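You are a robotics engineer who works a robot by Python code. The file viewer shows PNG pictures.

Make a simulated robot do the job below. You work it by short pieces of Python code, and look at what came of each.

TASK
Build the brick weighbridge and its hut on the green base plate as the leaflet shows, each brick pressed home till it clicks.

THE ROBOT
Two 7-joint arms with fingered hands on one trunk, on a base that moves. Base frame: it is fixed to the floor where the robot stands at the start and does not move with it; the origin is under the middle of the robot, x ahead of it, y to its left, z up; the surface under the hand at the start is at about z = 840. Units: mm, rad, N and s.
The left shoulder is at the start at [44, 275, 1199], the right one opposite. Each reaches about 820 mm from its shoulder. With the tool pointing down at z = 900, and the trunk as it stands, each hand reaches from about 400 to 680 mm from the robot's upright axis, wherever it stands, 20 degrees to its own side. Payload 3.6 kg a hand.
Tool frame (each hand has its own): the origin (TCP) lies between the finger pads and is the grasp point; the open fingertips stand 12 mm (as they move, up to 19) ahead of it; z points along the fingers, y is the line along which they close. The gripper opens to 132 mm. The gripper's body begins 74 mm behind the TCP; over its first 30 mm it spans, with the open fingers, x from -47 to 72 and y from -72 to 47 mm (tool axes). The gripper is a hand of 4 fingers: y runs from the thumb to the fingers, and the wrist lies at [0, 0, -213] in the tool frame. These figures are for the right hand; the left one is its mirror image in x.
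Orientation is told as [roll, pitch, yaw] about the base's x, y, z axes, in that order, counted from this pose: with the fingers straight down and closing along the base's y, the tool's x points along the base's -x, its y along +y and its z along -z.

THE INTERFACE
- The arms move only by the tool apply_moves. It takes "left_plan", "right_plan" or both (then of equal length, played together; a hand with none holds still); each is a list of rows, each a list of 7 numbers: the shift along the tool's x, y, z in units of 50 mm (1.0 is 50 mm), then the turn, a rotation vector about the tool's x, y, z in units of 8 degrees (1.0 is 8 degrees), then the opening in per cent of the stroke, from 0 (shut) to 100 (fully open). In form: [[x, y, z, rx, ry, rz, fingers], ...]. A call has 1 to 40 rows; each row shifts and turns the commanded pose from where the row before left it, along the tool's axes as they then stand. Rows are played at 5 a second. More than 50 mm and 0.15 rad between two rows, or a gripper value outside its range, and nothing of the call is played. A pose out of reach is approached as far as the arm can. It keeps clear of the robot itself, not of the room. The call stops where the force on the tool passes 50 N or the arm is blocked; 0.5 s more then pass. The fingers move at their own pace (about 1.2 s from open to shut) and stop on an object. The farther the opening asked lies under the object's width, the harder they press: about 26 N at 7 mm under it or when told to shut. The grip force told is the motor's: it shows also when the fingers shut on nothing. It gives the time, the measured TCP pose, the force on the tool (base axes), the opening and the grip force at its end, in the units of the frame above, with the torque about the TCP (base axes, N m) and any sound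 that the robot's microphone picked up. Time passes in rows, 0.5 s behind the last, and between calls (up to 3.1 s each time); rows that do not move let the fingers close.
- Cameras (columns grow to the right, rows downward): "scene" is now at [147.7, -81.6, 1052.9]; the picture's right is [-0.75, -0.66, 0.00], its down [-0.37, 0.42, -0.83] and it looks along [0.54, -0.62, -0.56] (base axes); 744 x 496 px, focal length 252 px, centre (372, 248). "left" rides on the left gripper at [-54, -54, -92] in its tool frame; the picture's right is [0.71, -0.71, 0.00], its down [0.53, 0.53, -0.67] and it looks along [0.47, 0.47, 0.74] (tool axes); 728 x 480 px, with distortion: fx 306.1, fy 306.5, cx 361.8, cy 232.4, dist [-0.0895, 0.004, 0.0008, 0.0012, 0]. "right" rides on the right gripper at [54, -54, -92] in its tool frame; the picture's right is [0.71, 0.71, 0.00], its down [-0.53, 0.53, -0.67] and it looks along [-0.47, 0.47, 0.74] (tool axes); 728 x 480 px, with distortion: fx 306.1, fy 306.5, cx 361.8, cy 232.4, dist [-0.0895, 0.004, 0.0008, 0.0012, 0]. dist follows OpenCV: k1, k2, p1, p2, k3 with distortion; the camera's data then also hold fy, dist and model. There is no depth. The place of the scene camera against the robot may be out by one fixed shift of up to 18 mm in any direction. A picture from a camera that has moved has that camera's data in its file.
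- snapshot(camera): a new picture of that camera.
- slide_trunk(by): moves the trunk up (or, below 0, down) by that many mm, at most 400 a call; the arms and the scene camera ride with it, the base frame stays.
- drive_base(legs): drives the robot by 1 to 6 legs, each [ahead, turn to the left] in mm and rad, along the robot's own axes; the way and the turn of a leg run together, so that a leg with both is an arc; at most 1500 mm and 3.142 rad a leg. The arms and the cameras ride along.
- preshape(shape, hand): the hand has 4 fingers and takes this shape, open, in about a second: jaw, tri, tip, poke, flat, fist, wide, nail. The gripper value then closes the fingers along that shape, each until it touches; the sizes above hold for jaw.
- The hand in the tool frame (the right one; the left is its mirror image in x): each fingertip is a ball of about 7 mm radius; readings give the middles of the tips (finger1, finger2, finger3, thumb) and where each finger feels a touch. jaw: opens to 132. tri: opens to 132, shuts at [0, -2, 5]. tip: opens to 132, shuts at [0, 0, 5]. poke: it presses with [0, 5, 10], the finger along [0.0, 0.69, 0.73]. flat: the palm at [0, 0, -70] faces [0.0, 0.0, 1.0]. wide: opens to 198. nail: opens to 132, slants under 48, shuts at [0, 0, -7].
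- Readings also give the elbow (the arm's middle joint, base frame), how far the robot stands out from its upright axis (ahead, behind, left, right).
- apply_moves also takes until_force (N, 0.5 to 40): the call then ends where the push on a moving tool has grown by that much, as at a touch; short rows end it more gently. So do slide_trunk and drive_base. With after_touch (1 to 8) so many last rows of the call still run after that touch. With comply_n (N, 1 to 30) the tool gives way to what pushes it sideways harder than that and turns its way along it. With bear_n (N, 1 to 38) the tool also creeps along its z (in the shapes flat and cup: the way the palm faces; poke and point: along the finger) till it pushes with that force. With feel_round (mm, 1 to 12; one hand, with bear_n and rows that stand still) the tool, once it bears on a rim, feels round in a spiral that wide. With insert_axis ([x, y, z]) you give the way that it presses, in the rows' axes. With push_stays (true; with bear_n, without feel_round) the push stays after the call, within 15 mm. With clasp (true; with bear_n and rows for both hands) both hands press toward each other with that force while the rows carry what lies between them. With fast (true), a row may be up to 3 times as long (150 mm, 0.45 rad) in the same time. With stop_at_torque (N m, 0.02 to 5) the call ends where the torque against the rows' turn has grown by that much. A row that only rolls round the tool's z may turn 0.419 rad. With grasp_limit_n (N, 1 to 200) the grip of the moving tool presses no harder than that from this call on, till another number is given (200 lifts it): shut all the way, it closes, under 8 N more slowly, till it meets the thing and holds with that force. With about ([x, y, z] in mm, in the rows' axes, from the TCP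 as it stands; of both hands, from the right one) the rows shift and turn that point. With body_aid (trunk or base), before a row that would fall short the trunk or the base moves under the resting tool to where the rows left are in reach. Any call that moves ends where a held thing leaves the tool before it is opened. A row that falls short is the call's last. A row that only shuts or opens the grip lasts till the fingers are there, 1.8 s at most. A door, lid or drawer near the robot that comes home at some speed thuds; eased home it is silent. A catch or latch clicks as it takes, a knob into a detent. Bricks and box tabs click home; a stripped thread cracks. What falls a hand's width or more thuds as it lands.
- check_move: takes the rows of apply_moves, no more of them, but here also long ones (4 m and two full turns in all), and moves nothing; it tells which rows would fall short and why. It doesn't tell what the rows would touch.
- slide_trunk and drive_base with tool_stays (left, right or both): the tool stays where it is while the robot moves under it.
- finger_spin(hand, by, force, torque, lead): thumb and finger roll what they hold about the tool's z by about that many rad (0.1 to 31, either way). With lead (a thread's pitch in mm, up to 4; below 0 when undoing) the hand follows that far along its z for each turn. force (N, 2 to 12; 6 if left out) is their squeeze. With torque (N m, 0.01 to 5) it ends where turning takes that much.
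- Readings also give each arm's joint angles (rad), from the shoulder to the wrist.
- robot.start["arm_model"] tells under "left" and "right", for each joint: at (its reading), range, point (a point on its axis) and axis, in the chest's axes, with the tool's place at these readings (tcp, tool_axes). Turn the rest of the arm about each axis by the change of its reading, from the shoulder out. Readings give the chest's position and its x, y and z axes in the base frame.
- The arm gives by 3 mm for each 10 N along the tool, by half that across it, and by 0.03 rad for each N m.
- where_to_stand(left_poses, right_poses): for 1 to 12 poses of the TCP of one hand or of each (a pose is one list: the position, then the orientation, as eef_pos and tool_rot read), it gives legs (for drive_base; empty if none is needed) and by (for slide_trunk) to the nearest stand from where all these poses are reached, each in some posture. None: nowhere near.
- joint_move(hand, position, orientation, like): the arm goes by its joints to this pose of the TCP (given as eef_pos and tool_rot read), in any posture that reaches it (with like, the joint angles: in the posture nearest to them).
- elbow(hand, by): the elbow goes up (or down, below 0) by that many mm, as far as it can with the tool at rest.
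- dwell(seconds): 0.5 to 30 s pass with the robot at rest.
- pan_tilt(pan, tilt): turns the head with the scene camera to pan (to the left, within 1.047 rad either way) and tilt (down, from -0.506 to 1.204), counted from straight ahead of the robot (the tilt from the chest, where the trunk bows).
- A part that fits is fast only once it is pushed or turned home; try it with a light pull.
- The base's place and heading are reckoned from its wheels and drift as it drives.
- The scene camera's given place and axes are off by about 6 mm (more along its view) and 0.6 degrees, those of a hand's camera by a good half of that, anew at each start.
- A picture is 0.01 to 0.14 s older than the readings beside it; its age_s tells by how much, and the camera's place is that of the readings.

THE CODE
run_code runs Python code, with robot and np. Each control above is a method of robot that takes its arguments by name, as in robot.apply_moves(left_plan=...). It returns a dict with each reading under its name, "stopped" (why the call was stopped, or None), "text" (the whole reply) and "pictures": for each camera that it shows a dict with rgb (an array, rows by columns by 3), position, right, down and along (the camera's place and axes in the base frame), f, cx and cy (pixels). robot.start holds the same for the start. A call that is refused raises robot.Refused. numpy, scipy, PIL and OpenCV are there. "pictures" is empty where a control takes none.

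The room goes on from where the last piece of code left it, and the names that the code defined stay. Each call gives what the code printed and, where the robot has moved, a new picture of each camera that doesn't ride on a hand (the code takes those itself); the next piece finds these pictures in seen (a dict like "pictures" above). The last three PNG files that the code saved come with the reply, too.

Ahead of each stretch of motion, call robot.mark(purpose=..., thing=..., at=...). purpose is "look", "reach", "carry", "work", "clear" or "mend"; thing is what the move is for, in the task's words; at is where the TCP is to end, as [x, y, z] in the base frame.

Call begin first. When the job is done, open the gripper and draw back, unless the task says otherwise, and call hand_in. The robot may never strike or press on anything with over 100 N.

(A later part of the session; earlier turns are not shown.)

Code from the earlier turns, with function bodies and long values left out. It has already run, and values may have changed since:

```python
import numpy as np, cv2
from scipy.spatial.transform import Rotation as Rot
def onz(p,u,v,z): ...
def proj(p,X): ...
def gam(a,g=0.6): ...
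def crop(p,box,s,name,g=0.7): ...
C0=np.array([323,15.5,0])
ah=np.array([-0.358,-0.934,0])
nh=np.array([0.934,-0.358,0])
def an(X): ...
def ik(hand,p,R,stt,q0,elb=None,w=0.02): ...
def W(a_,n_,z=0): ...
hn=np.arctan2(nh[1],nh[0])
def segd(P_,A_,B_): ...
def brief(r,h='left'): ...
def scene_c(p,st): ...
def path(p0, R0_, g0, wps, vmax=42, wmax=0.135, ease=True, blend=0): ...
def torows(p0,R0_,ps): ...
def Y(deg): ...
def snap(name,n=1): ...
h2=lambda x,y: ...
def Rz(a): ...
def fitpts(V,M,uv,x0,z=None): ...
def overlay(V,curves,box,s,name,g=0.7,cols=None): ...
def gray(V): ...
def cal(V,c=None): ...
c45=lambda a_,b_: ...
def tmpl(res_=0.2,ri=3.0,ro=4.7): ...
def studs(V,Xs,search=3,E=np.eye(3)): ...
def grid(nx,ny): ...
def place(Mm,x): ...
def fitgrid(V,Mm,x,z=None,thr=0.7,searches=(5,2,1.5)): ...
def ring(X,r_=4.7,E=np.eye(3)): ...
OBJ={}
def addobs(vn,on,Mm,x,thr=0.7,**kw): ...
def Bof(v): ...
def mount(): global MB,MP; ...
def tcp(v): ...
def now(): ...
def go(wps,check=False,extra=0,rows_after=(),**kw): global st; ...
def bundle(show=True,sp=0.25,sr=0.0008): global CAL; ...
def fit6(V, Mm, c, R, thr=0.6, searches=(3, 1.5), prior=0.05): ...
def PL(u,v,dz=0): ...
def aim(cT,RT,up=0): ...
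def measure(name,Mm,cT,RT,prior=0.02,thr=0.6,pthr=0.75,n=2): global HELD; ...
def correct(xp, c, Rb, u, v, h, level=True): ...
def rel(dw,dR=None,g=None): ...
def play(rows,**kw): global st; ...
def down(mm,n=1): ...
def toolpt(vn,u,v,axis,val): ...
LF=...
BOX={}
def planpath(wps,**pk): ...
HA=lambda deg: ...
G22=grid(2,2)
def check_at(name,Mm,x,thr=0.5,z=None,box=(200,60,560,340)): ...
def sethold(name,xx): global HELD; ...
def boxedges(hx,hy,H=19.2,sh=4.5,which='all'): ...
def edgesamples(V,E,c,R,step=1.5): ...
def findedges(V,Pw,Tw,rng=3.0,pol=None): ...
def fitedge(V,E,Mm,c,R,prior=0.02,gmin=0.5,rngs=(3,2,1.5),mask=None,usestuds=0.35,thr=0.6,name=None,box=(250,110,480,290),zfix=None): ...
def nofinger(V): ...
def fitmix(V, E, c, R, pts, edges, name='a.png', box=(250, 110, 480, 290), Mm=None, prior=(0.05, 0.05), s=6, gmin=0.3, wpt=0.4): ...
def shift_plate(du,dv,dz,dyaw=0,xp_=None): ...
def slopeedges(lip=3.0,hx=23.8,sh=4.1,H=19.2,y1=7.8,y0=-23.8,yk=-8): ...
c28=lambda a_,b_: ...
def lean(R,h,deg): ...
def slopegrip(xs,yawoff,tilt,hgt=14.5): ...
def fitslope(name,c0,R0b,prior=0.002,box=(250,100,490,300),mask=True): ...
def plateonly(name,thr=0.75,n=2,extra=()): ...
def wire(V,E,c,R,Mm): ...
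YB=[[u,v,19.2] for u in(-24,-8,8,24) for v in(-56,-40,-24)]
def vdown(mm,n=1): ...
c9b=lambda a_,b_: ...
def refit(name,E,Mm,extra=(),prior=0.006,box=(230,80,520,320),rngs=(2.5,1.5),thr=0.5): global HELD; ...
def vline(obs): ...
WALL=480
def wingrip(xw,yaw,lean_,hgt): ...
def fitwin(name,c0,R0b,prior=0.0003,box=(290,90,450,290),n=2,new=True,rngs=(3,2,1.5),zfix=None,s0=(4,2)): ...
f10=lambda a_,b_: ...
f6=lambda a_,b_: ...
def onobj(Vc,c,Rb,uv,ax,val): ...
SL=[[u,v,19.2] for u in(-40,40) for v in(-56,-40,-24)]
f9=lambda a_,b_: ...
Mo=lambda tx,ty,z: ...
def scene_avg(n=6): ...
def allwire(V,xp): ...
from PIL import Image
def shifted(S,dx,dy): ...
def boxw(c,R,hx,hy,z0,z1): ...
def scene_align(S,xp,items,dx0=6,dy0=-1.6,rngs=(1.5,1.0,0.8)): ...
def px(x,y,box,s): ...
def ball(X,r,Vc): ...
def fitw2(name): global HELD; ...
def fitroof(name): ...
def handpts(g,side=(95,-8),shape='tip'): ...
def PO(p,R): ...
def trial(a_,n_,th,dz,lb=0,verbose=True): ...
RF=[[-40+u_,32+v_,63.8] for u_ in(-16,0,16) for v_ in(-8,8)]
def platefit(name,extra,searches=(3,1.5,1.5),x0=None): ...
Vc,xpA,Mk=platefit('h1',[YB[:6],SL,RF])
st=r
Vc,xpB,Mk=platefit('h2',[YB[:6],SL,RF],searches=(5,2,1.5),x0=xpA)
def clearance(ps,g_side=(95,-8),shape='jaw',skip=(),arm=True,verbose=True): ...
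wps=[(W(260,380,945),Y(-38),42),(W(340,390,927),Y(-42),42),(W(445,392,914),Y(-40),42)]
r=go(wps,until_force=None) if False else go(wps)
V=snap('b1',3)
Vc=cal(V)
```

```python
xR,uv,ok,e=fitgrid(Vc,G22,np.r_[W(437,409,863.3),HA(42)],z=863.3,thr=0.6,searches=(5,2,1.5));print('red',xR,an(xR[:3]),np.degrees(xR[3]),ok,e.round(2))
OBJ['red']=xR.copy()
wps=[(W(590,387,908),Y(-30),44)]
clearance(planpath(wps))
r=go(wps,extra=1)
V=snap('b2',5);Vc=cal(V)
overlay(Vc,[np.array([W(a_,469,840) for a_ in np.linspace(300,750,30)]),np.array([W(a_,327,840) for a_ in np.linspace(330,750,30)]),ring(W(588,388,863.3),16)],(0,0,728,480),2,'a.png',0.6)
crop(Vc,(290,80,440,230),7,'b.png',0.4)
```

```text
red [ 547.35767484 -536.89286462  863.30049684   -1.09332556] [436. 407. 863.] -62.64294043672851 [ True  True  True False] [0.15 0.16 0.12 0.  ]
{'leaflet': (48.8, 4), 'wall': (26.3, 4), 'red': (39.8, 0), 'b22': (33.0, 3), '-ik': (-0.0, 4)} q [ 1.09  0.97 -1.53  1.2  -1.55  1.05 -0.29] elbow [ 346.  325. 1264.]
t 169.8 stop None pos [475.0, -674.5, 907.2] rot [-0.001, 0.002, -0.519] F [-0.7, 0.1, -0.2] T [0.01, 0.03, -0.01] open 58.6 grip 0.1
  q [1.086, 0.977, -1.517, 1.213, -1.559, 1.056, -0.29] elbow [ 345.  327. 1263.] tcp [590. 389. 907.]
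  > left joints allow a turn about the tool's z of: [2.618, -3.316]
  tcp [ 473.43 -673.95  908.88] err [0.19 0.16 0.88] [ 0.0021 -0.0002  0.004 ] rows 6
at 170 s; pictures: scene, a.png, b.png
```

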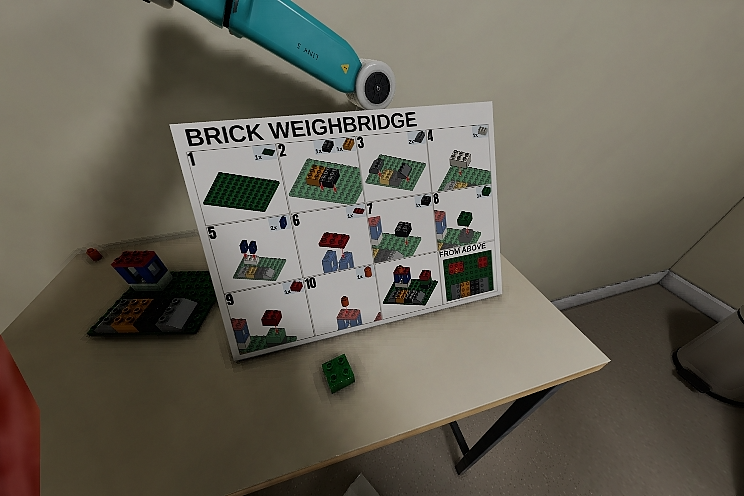

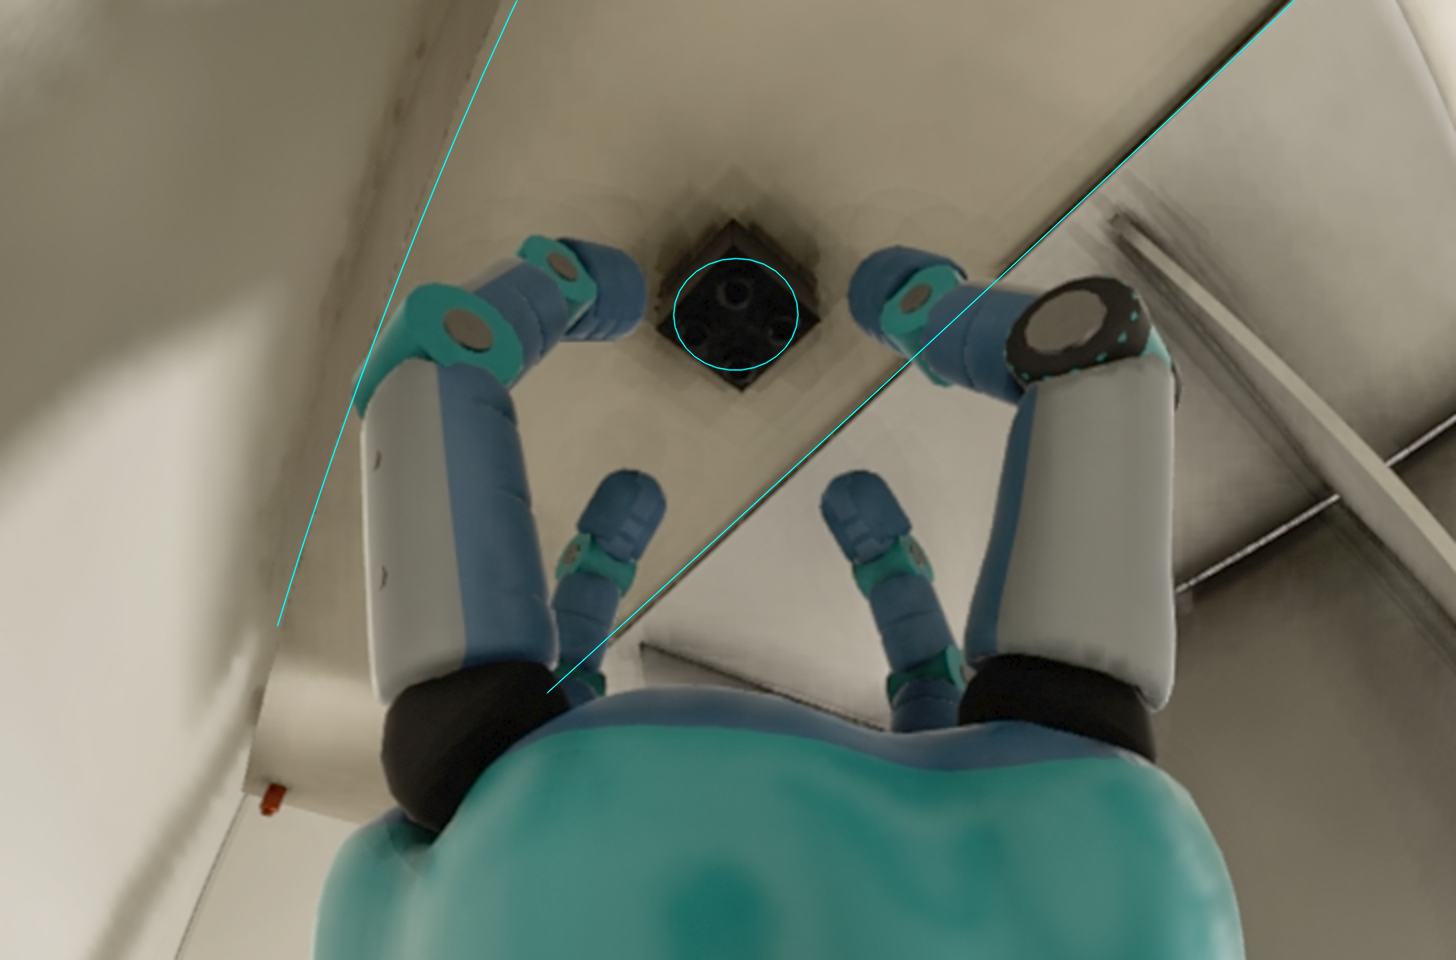

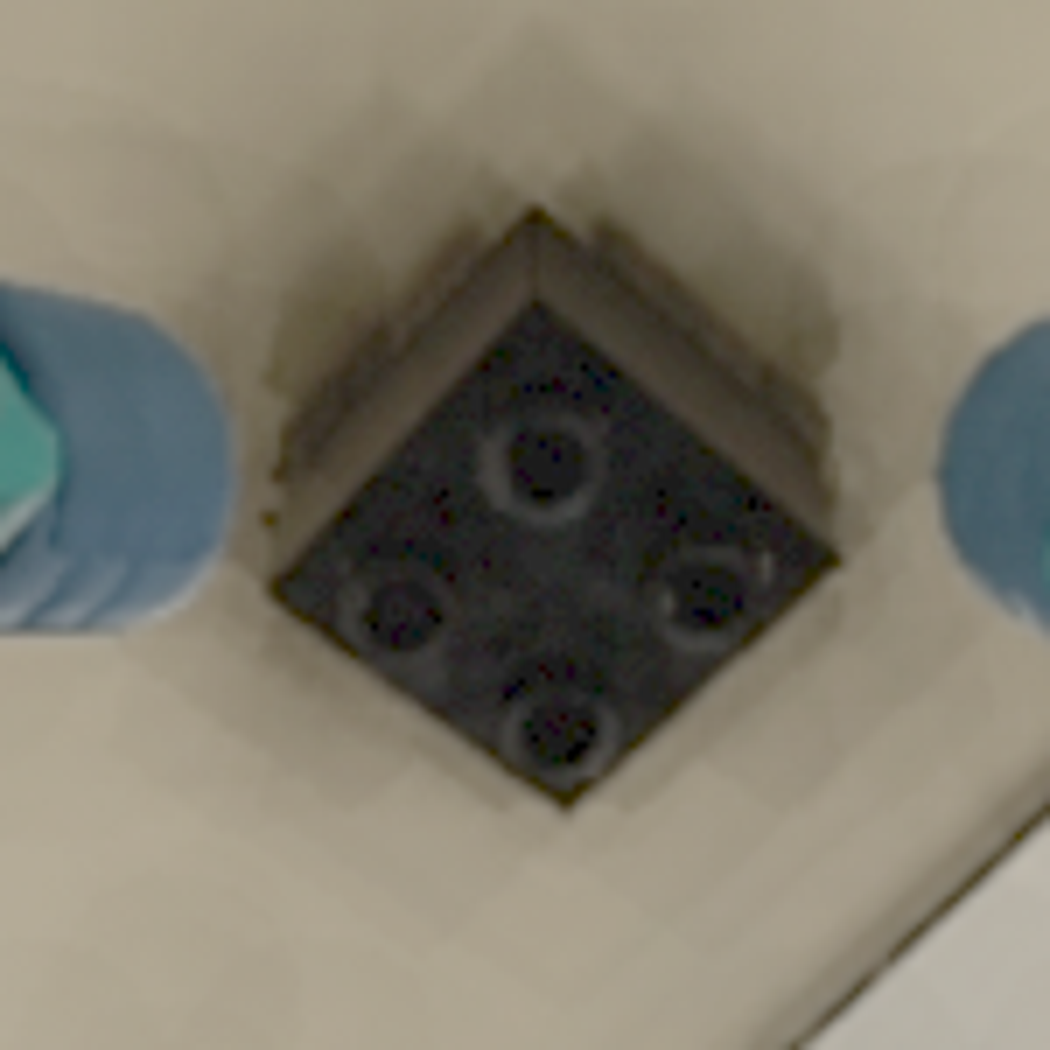

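```python
E22=boxedges(15.8,15.8,H=19.2,sh=4.1);print(E22[:3],G22)
bb=(290,80)
top=[(537,298),(843,561),(568,811),(266,590)]
P_=[onz(Vc,*px(x,y,bb,7),859.2) for x,y in top];c0=np.mean(P_,0)+[0,0,4.1]
d=(P_[1]-P_[0])+(P_[2]-P_[3]);yw=np.arctan2(d[1],d[0]);print(c0,np.degrees(yw),[round(np.linalg.norm(P_[i]-P_[i-1]),1) for i in range(4)])
cB,RB=fitedge(Vc,E22,G22,c0,Rz(yw),prior=0.001,thr=0.4,gmin=0.3,rngs=(2,1.5),mask=nofinger(Vc),name='a.png',box=(290,80,440,230))
ywB=Rot.from_matrix(RB).as_euler('xyz',degrees=True)[2];print(cB,an(cB),ywB)
def near(y,t):return y+90*round((t-y)/90)
RG=Y(near(ywB,-30));pG=cB+[0,0,-3.5];print(near(ywB,-30))
wps=[(pG+[0,0,22],RG,40,12),(pG,RG,38,8)]
clearance(planpath(wps))
```

```text
[([15.8, 15.8, -4.1], [-15.8, 15.8, -4.1], [(0, 0, 1)]), ([15.8, 15.8, -23.299999999999997], [-15.8, 15.8, -23.299999999999997], [(0, 1, 0)]), ([15.8, 15.8, -4.1], [15.8, 15.8, -23.299999999999997], [(0, 1, 0), (1, 0, 0)])] [[-8. -8.  0.]
 [-8.  8.  0.]
 [ 8. -8.  0.]
 [ 8.  8.  0.]]
[ 473.07663121 -668.74439886  863.3       ] 154.0750909774537 [np.float64(31.0), np.float64(31.1), np.float64(31.0), np.float64(31.3)]
  edges {0: (20, -0.01), 1: (18, -0.14), 2: (9, 0.16), 3: (20, -0.03), 4: (11, -0.04), 5: (2, 1.23), 6: (20, 0.01), 8: (8, -0.2), 9: (20, 0.06)}
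[ 473.18250426 -668.66901713  863.40593749] [585. 385. 863.] 154.1806295110018
-25.819370488998203
{'leaflet': (45.4, 2), 'wall': (23.7, 3), 'table': (7.9, 6), 'b22': (5.1, 6), 'forearm': (33.4, 6), '-ik': (-0.0, 6)} q [ 1.02  0.88 -1.53  1.08 -1.57  0.98 -0.27] elbow [ 355.  313. 1232.]
at 170 s; pictures: a.png
```

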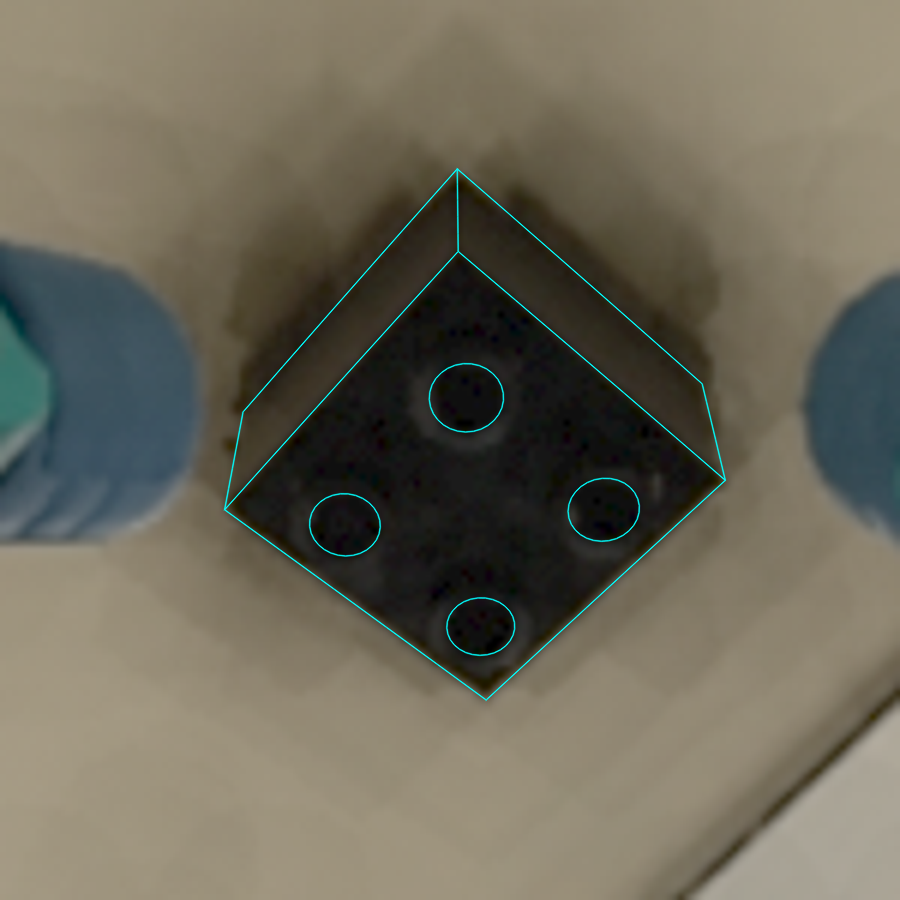

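```python
robot.mark(purpose='reach',thing='black 2x2 brick',at=[float(x) for x in pG])
r=go(wps,extra=1,until_force=8)
def fit22(name,c,Rb,prior=0.001,n=4,box=(270,110,460,290),rngs=(3,2,1.5),thr=0.4):
    V=snap(name,n);Vc=cal(V);p,R=tcp(V)
    c2,R2=fitedge(Vc,E22,G22,c,Rb,prior=prior,thr=thr,gmin=0.3,rngs=rngs,mask=nofinger(Vc),name='a.png',box=box)
    print('brick',c2.round(2),Rot.from_matrix(R2).as_euler('xyz',degrees=True).round(2),'in tool',(R.T@(c2-p)).round(2),'yaw rel',round((Rot.from_matrix(R2).as_euler('xyz',degrees=True)[2]-Rot.from_matrix(R@Y(0).T).as_euler('xyz',degrees=True)[2]+45)%90-45,2))
    return c2,R2,p,R
cB,RB,p,R=fit22('b3',cB,RB)
```

```text
t 172.3 stop None pos [474.6, -668.7, 857.7] rot [-0.005, 0.007, -0.45] F [0.0, 0.4, 0.4] T [0.01, 0.0, 0.01] open 50.1 grip 0.1
  q [1.009, 0.895, -1.52, 1.094, -1.569, 0.979, -0.269] elbow [ 354.  312. 1230.] tcp [585. 387. 858.]
  > left joints allow a turn about the tool's z of: [2.618, -3.142]
  tcp [ 475.1  -667.89  859.4 ] err [ 1.92  0.78 -0.5 ] [-0.0026  0.006   0.0008] rows 8
  edges {0: (20, -0.1), 1: (14, 0.36), 2: (6, -0.5), 3: (16, -0.05), 4: (8, 0.08), 5: (9, -0.38), 6: (18, 0.07), 8: (6, 0.08), 9: (16, 0.11)}
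brick [ 474.77 -668.23  863.49] [  0.     0.01 153.83] in tool [ 0.17 -0.47 -4.08] yaw rel -0.4
at 172 s; pictures: scene, a.png
```

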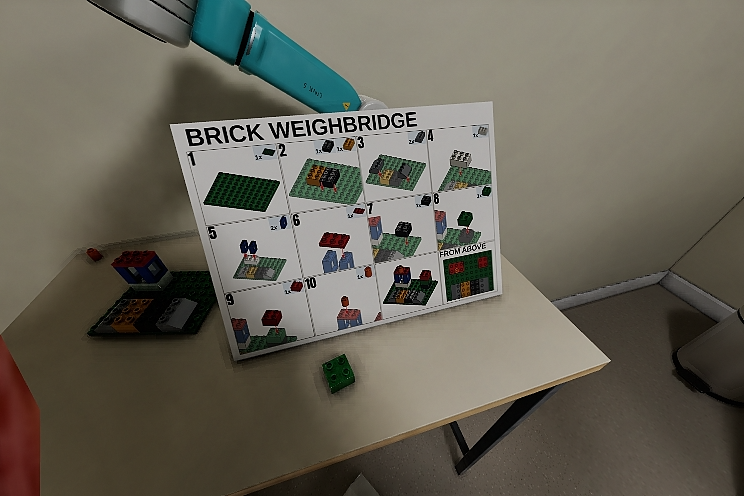

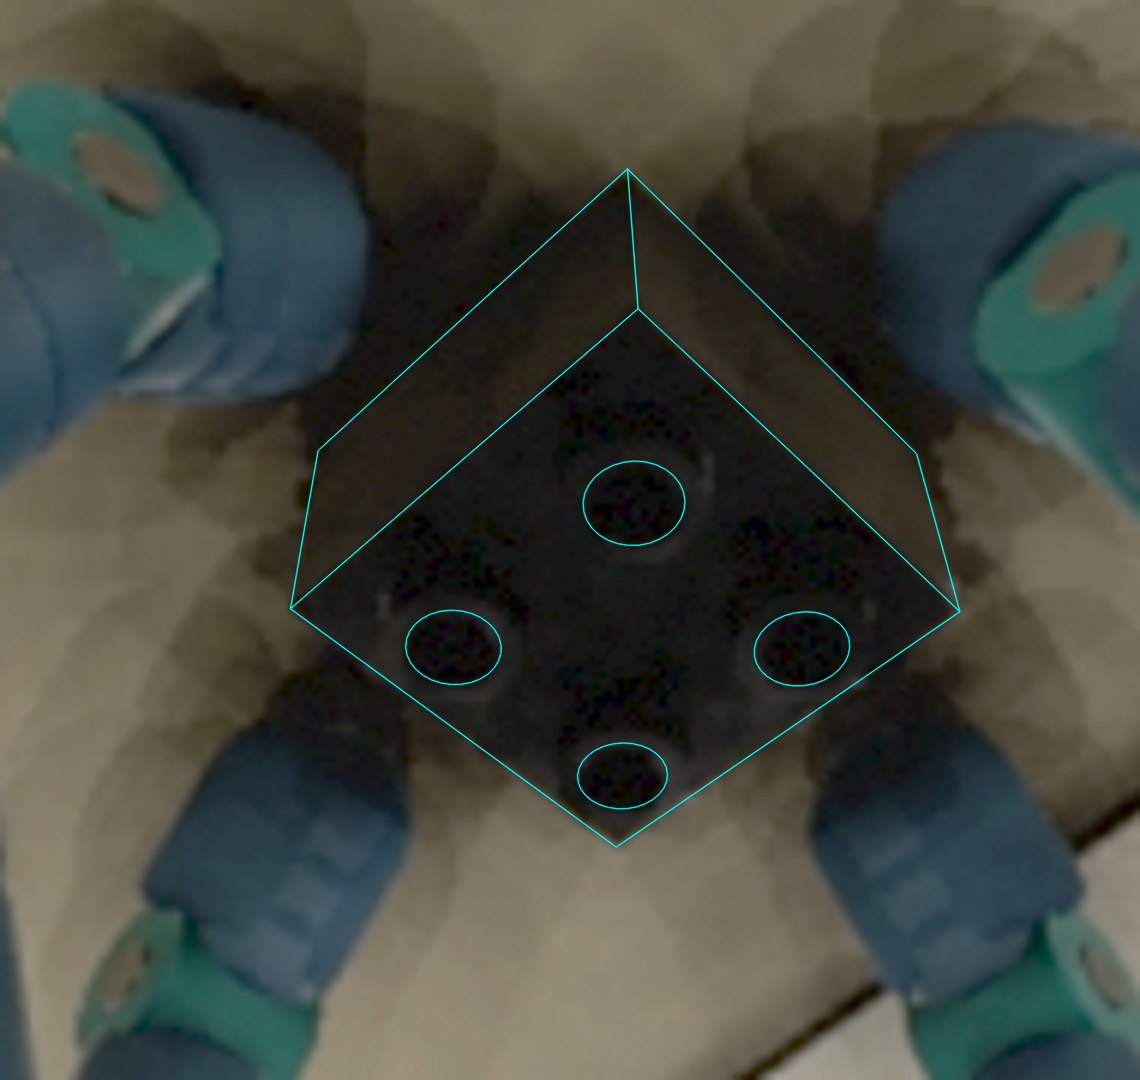

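```python
HELD=[R.T@(cB-p),R.T@RB]
play([[0,0,0,0,0,0,0]],grasp_limit_n=20);print(st['left_fingertips'])
p,R=now()
robot.mark(purpose='carry',thing='black 2x2 brick',at=[float(x) for x in PL(48,32,16)])
go([(p+[0,0,25],R,0,14),(p+[0,0,48]-30*ah,R,0,25)])
BOX.pop('b22',None)
p,R=now();cB,RB,p,R=fit22('b4',p+R@HELD[0],R@HELD[1],prior=0.01)
HELD=[R.T@(cB-p),R.T@RB]
def target(u,v,z,up):
    yh=Rot.from_matrix(now()[1]@HELD[1]).as_euler('xyz',degrees=True)[2]
    return None
ywT=near(np.degrees(OBJ['plate'][3]),Rot.from_matrix(RB).as_euler('xyz',degrees=True)[2]-9)
RT=Rz(np.radians(ywT));pT,RTt=aim(PL(48,32,19.2),RT,9);print(ywT,an(pT),Rot.from_matrix(RTt@Y(0).T).as_euler('xyz',degrees=True))
wps=[(W(340,390,912),Y(-32),0),(W(275,375,908),Y(-34),0),(pT+[0,0,16]+6*nh,RTt,0,32),(pT,RTt,0,10)]
ps=planpath(wps);clearance([(a_,b_,19) for a_,b_,_ in ps]);clearance([(pT-[0,0,11],RTt,32)]);go(wps,check=True)
```

```text
t 173.6 stop None pos [475.0, -668.7, 857.9] rot [-0.005, 0.005, -0.45] F [0.8, -0.3, 0.9] T [0.02, -0.01, -0.03] open 27.0 grip 20.1
  q [1.009, 0.897, -1.52, 1.096, -1.569, 0.979, -0.269] elbow [ 354.  312. 1230.] tcp [585. 387. 858.]
  > left_mean force: [-0.11, 0.08, 0.12]
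  > left_touch: [[-15.4, 0.3, 5.4], [0.3, 15.0, 4.8], [16.9, -0.2, 5.0], [-0.8, -16.7, 5.9]]
  > left joints allow a turn about the tool's z of: [2.618, -3.142]
[[-19.0, -0.6, 4.4], [-0.5, 19.2, 4.5], [21.3, -0.3, 5.1], [-0.4, -21.6, 4.7]]
t 175.0 stop None pos [483.8, -640.2, 905.5] rot [-0.006, 0.003, -0.45] F [0.5, 0.1, 0.3] T [0.0, 0.02, -0.02] open 27.9 grip 20.4
  q [1.056, 1.082, -1.543, 1.353, -1.58, 1.0, -0.18] elbow [ 315.  334. 1274.] tcp [555. 385. 906.]
  > left_touch: [[-15.3, 0.7, 5.0], [0.5, 15.1, 5.6], [17.1, -0.2, 5.0], [0.1, -16.9, 4.6]]
  > left joints allow a turn about the tool's z of: [2.793, -3.142]
  tcp [ 485.47 -641.42  908.51] err [-0.71 -1.54  0.83] [-0.0009 -0.0005  0.0015] rows 5
  edges {0: (3, 0.3), 2: (3, -0.31), 3: (2, 0.02), 5: (7, 0.01), 6: (7, -0.11), 9: (4, 0.1)}
brick [ 485.52 -641.52  912.55] [  1.84  -3.32 153.1 ] in tool [-0.08 -0.09 -4.03] yaw rel -1.23
145.3322724778675 [261. 299. 875.] [  1.46431482  -3.1898533  -33.53858078]
{'leaflet': (13.6, 9), 'wall': (21.9, 0), 'table': (22.1, 11), 'red': (37.1, 2), 'black': (20.0, 11), 'white': (24.2, 11), 'yellow': (45.1, 11), 'plate': (11.1, 11), 'slopeR': (14.4, 11), 'win1': (41.0, 11), 'win2': (9.2, 11), 'roof': (8.2, 10), 'forearm': (22.6, 9), '-ik': (-0.0, 11)} q [ 0.6   1.67 -1.7   2.1  -2.33  0.6   0.2 ] elbow [ 124.  312. 1340.]
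{'leaflet': (14.6, 0), 'table': (10.6, 0), 'black': (11.2, 0), 'white': (12.5, 0), 'yellow': (40.4, 0), 'plate': (-0.4, 0), 'slopeR': (1.5, 0), 'slopeL': (49.9, 0), 'win1': (35.9, 0), 'win2': (3.7, 0), 'roof': (3.5, 0), 'forearm': (23.6, 0), '-ik': (-0.0, 0)} q [ 0.63  1.64 -1.76  2.07 -2.37  0.58  0.24] elbow [ 131.  316. 1332.]
12 rows: every row is in reach
left fingertips at the last pose, as now bent (base frame): [[525.0, -345.0, 869.0], [520.0, -320.0, 868.0], [494.0, -324.0, 866.0], [499.0, -351.0, 867.0]]
at 175 s; pictures: scene, a.png
```

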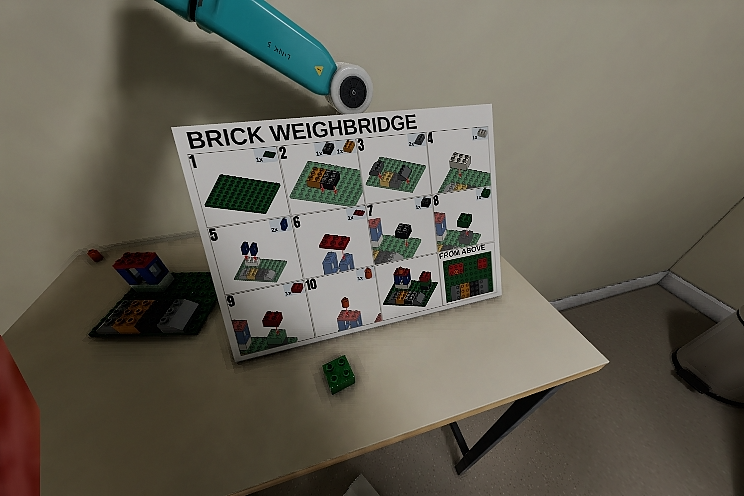

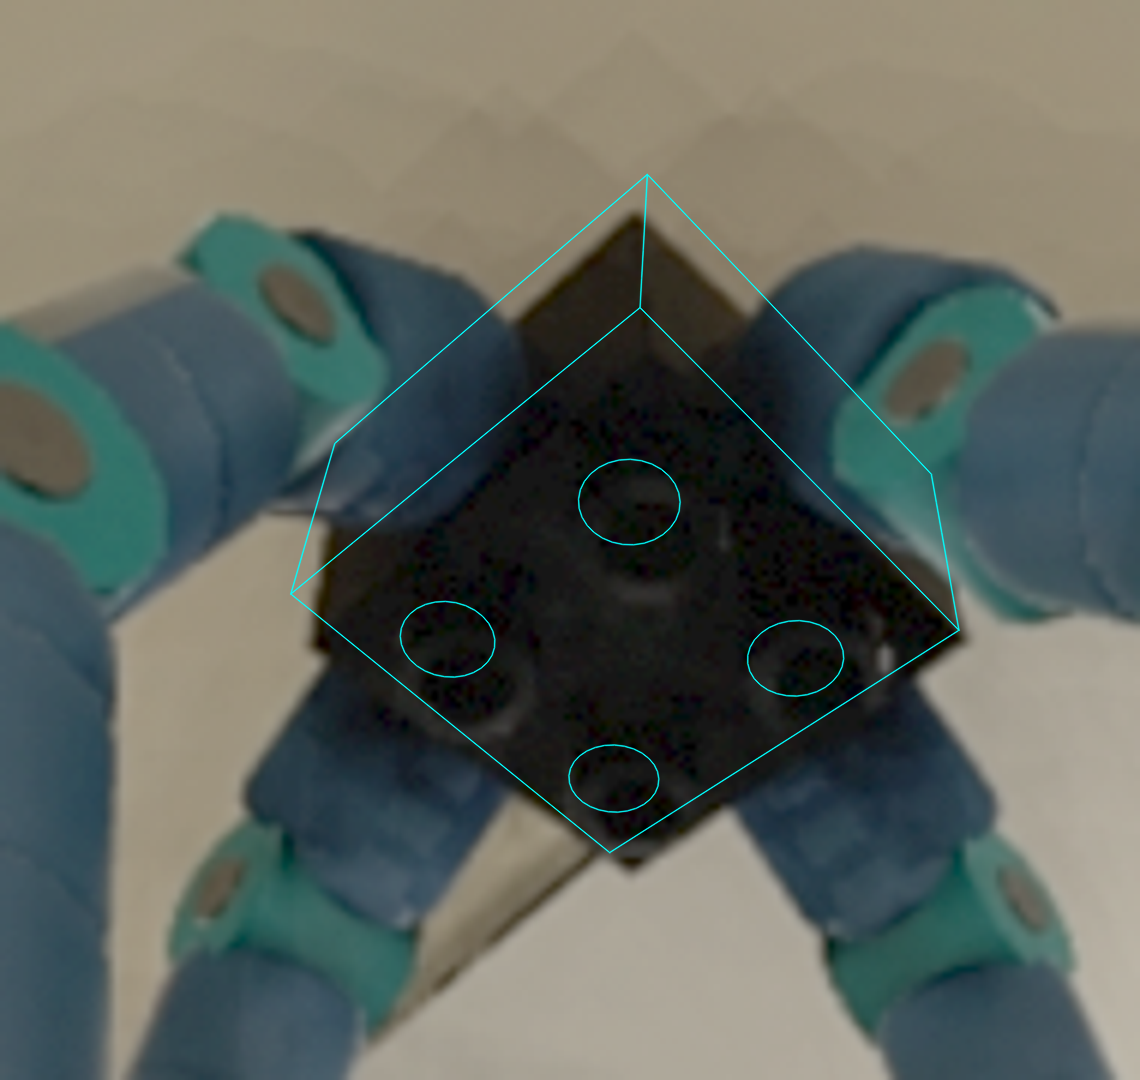

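```python
Vc=cal(snap('b4',10));bb=(270,110)
# which model corner is where
Rb0=Rz(np.radians(153.8));c0=p+R@[1.5,-0.3,-4.1]
C4=np.array([[15.8,15.8,-4.1],[-15.8,15.8,-4.1],[-15.8,-15.8,-4.1],[15.8,-15.8,-4.1]])
def corners22(Vc,c0,Rb0,picks,bb,s,prior=(0.03,0.03),edges=list(range(12)),box=(290,130,450,270),name='a.png'):
    allc=np.vstack([C4,C4-[0,0,19.2],G22]);q=proj(Vc,allc@Rb0.T+c0);pts=[]
    for x,y,kind in picks:
        u=np.array(px(x,y,bb,s));idx={'t':range(4),'b':range(4,8),'s':range(8,12)}[kind];k=min(idx,key=lambda i:np.linalg.norm(q[i]-u));pts.append((allc[k],u))
    return fitmix(Vc,E22,c0,Rb0,pts,edges,Mm=G22,prior=prior,box=box,s=7,name=name)
cB,RB=corners22(Vc,c0,Rb0,[(647,342,'t'),(308,648,'t'),(970,638,'t'),(633,873,'t'),(637,211,'b')],bb,6,edges=[])
print((R.T@(cB-p)).round(2),Rot.from_matrix(RB).as_euler('xyz',degrees=True).round(2))
crop(Vc,(290,130,450,270),7,'b.png',0.35)
```

```text
pts [0.44 0.66 0.09 0.54 0.56]
[ 2.74  0.63 -4.07] [ -0.92  -0.7  154.85]
at 175 s; pictures: a.png, b.png
```

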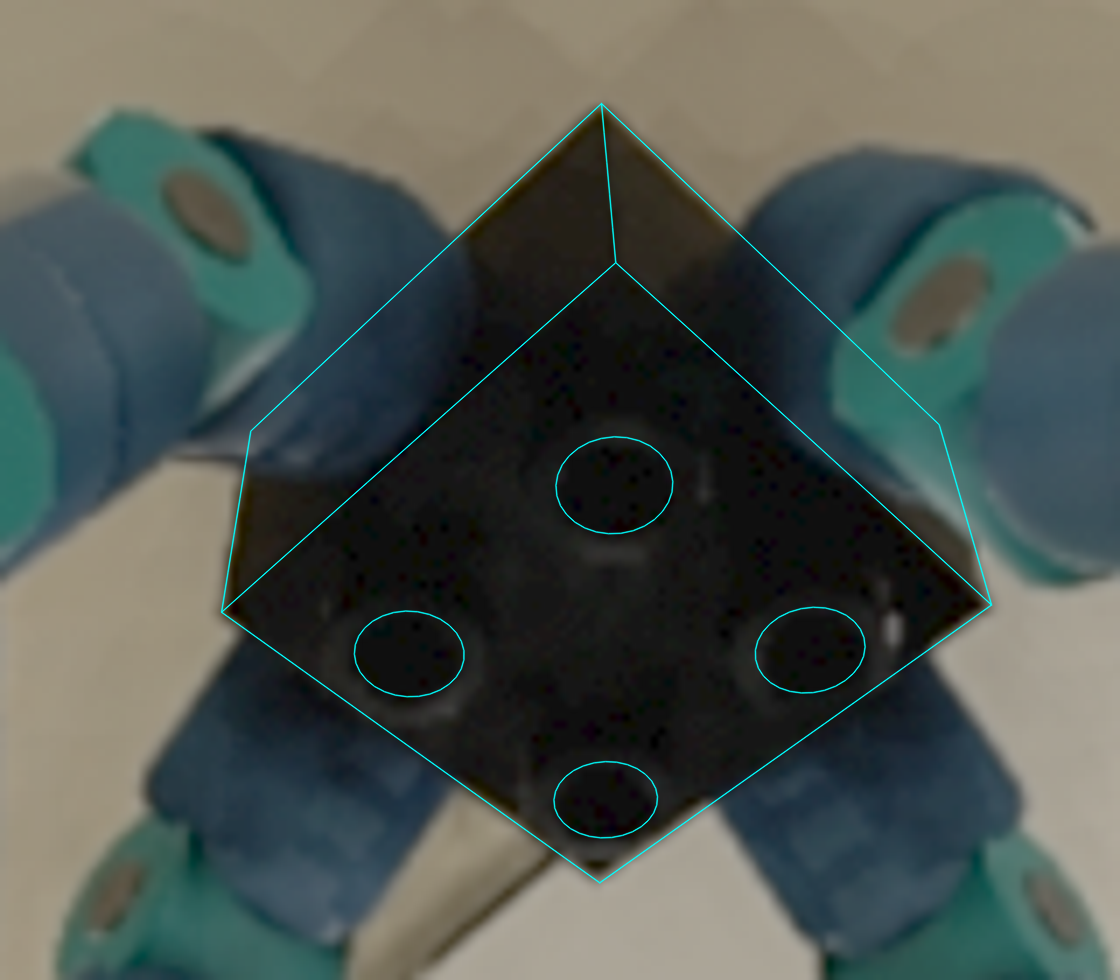

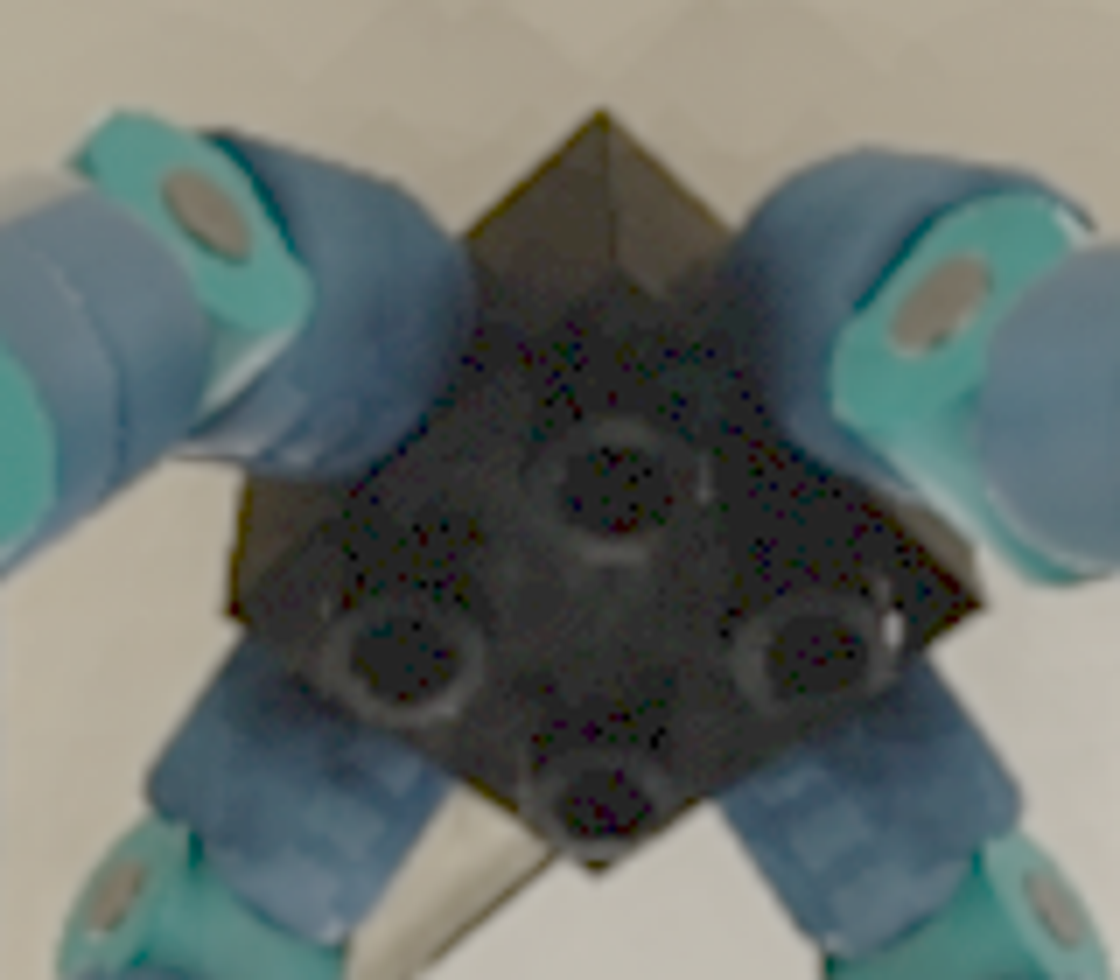

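```python
cB2,RB2=fitedge(Vc,E22,G22,cB,RB,prior=0.01,thr=0.4,gmin=0.25,rngs=(1.5,1.2),mask=nofinger(Vc),name='b.png',box=(290,130,450,270))
print((R.T@(cB2-p)).round(2),Rot.from_matrix(RB2).as_euler('xyz',degrees=True).round(2))
cB3,RB3=corners22(Vc,cB,RB,[(614,268,'t'),(221,615,'t'),(992,607,'t'),(600,881,'t'),(602,101,'b'),(614,487,'s'),(404,660,'s'),(815,655,'s'),(604,805,'s')],(290,130),7,prior=(0.012,0.012),edges=[],name='a.png')
print((R.T@(cB3-p)).round(2),Rot.from_matrix(RB3).as_euler('xyz',degrees=True).round(2))
```

```text
edges {0: (6, -0.39), 1: (7, 0.11), 2: (4, 0.14), 3: (5, -0.48), 4: (7, 0.02), 5: (8, -0.12), 6: (15, -0.04), 8: (9, -0.11), 9: (11, 0.11)}
[ 2.81  0.72 -4.07] [ -0.98  -0.19 154.23]
  pts [0.28 0.24 0.21 0.37 0.18 0.51 0.58 0.63 0.36]
[ 2.56  0.51 -4.69] [ -0.37  -0.33 154.97]
at 175 s; pictures: b.png, a.png
```

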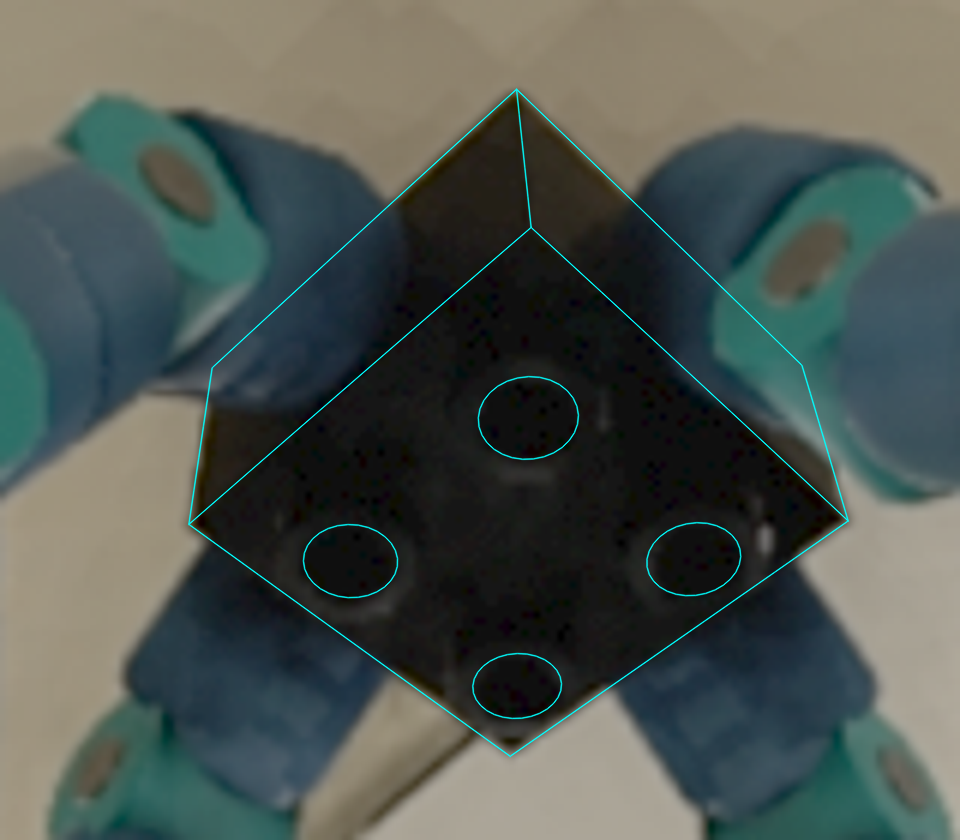

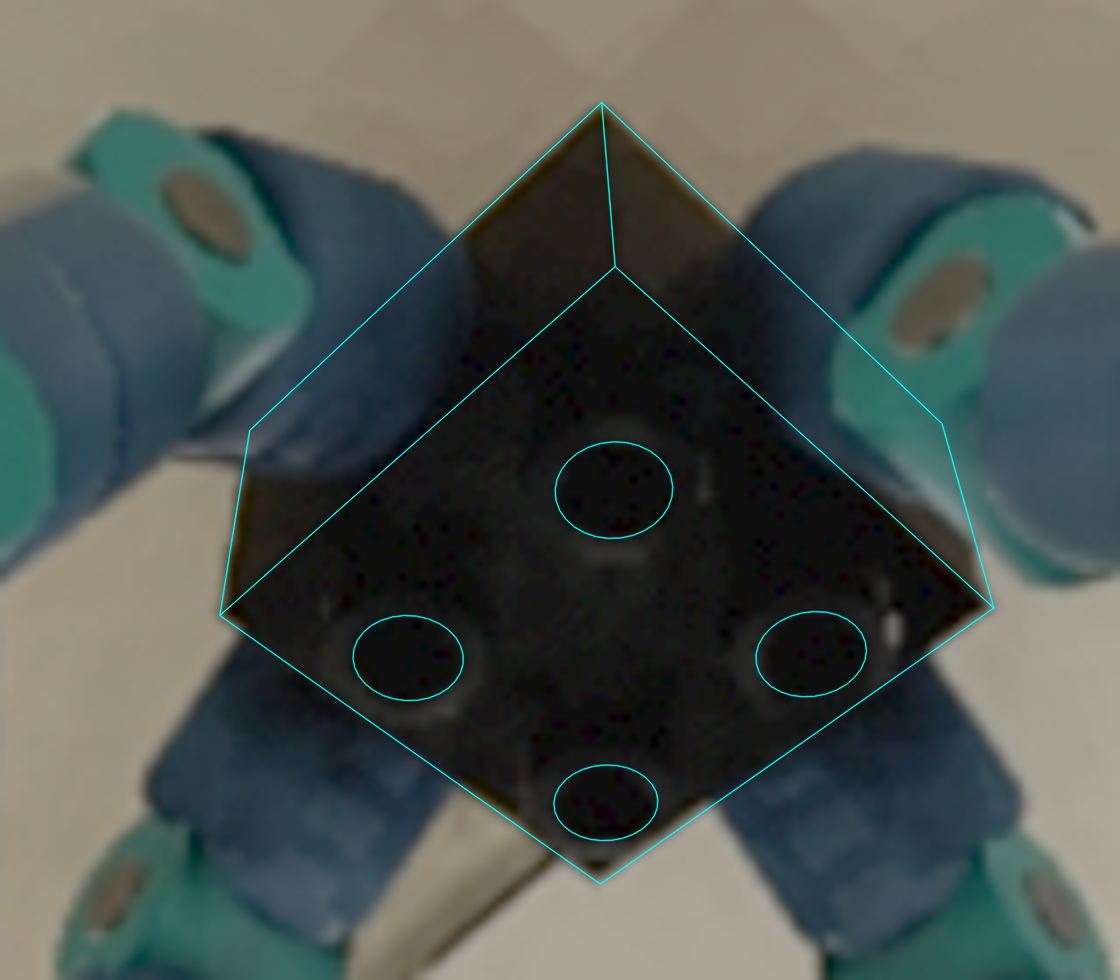

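```python
HELD=[np.array([2.5,0.4,-4.6]),R.T@Rot.from_euler('xyz',[-0.5,-0.3,154.6],degrees=True).as_matrix()]
ywT=near(np.degrees(OBJ['plate'][3]),145);RT=Rz(np.radians(ywT));pT,RTt=aim(PL(48,32,19.2),RT,9)
wps=[(W(340,388,912),Y(-32),0),(W(272,372,908),Y(-34),0),(pT+[0,0,16]+6*nh,RTt,0,30),(pT,RTt,0,9)]
ps=planpath(wps);clearance([(a_,b_,19) for a_,b_,_ in ps])
r=go(wps,extra=1)
def vs_plate(name,extra,E=None,Mm=None,box=(240,60,500,310),more=()):
    Vc,xp,c,Rb,cv=plateonly(name,extra=extra,n=5);Rp=Rz(xp[3]);OBJ['plate']=xp.copy()
    print('   foot',(Rp.T@(c+Rb@[0,0,-23.3]-xp[:3])).round(2))
    w2=wire(Vc,E22 if E is None else E,c,Rb,G22 if Mm is None else Mm)
    w3=sum([wire(Vc,E22,xp[:3]+Rp@m,Rp,np.zeros((0,3))) for m in more],[])
    overlay(Vc,cv+w3+w2,box,4.5,'a.png',0.5,cols=[(0,255,255)]*(len(cv)+len(w3))+[(255,255,0)]*len(w2))
    return Vc,xp,c,Rb
Vc,xp,c,Rb=vs_plate('b5',[YB[:6],SL,RF])
Image.fromarray(gam(Vc['rgb'],0.7)).resize((1092,720),Image.LANCZOS).save('b.png')
```

```text
{'leaflet': (20.5, 9), 'wall': (22.1, 0), 'table': (22.3, 11), 'red': (37.2, 2), 'black': (22.1, 11), 'white': (23.1, 11), 'yellow': (45.8, 11), 'plate': (11.3, 11), 'slopeR': (17.4, 11), 'win1': (39.9, 10), 'win2': (7.8, 11), 'roof': (7.2, 10), 'forearm': (29.5, 9), '-ik': (-0.0, 11)} q [ 0.61  1.68 -1.71  2.05 -2.17  0.53  0.01] elbow [ 123.  312. 1343.]
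t 177.6 stop None pos [511.5, -335.7, 872.2] rot [-0.016, -0.002, -0.615] F [0.1, 0.0, 0.1] T [-0.01, 0.0, 0.0] open 27.9 grip 20.1
  q [0.56, 1.696, -1.649, 2.059, -2.147, 0.532, -0.017] elbow [ 122.  308. 1341.] tcp [261. 302. 872.]
  > left_touch: [[-15.3, 0.4, 5.3], [0.4, 15.0, 5.2], [16.5, 1.1, 4.9], [0.2, -17.4, 5.3]]
  > left joints allow a turn about the tool's z of: [3.316, -3.142]
  tcp [ 510.17 -335.77  872.75] err [-0.39  1.32 -1.86] [ 0.0006  0.003  -0.0044] rows 13
plate [ 507.69 -276.16  850.74] -124.9 8 0.2 held in plate axes [46.99 33.64 26.61] [  0.07  -0.16 -90.02]
   foot [47.02 33.57  3.31]
at 178 s; pictures: scene, a.png, b.png
```

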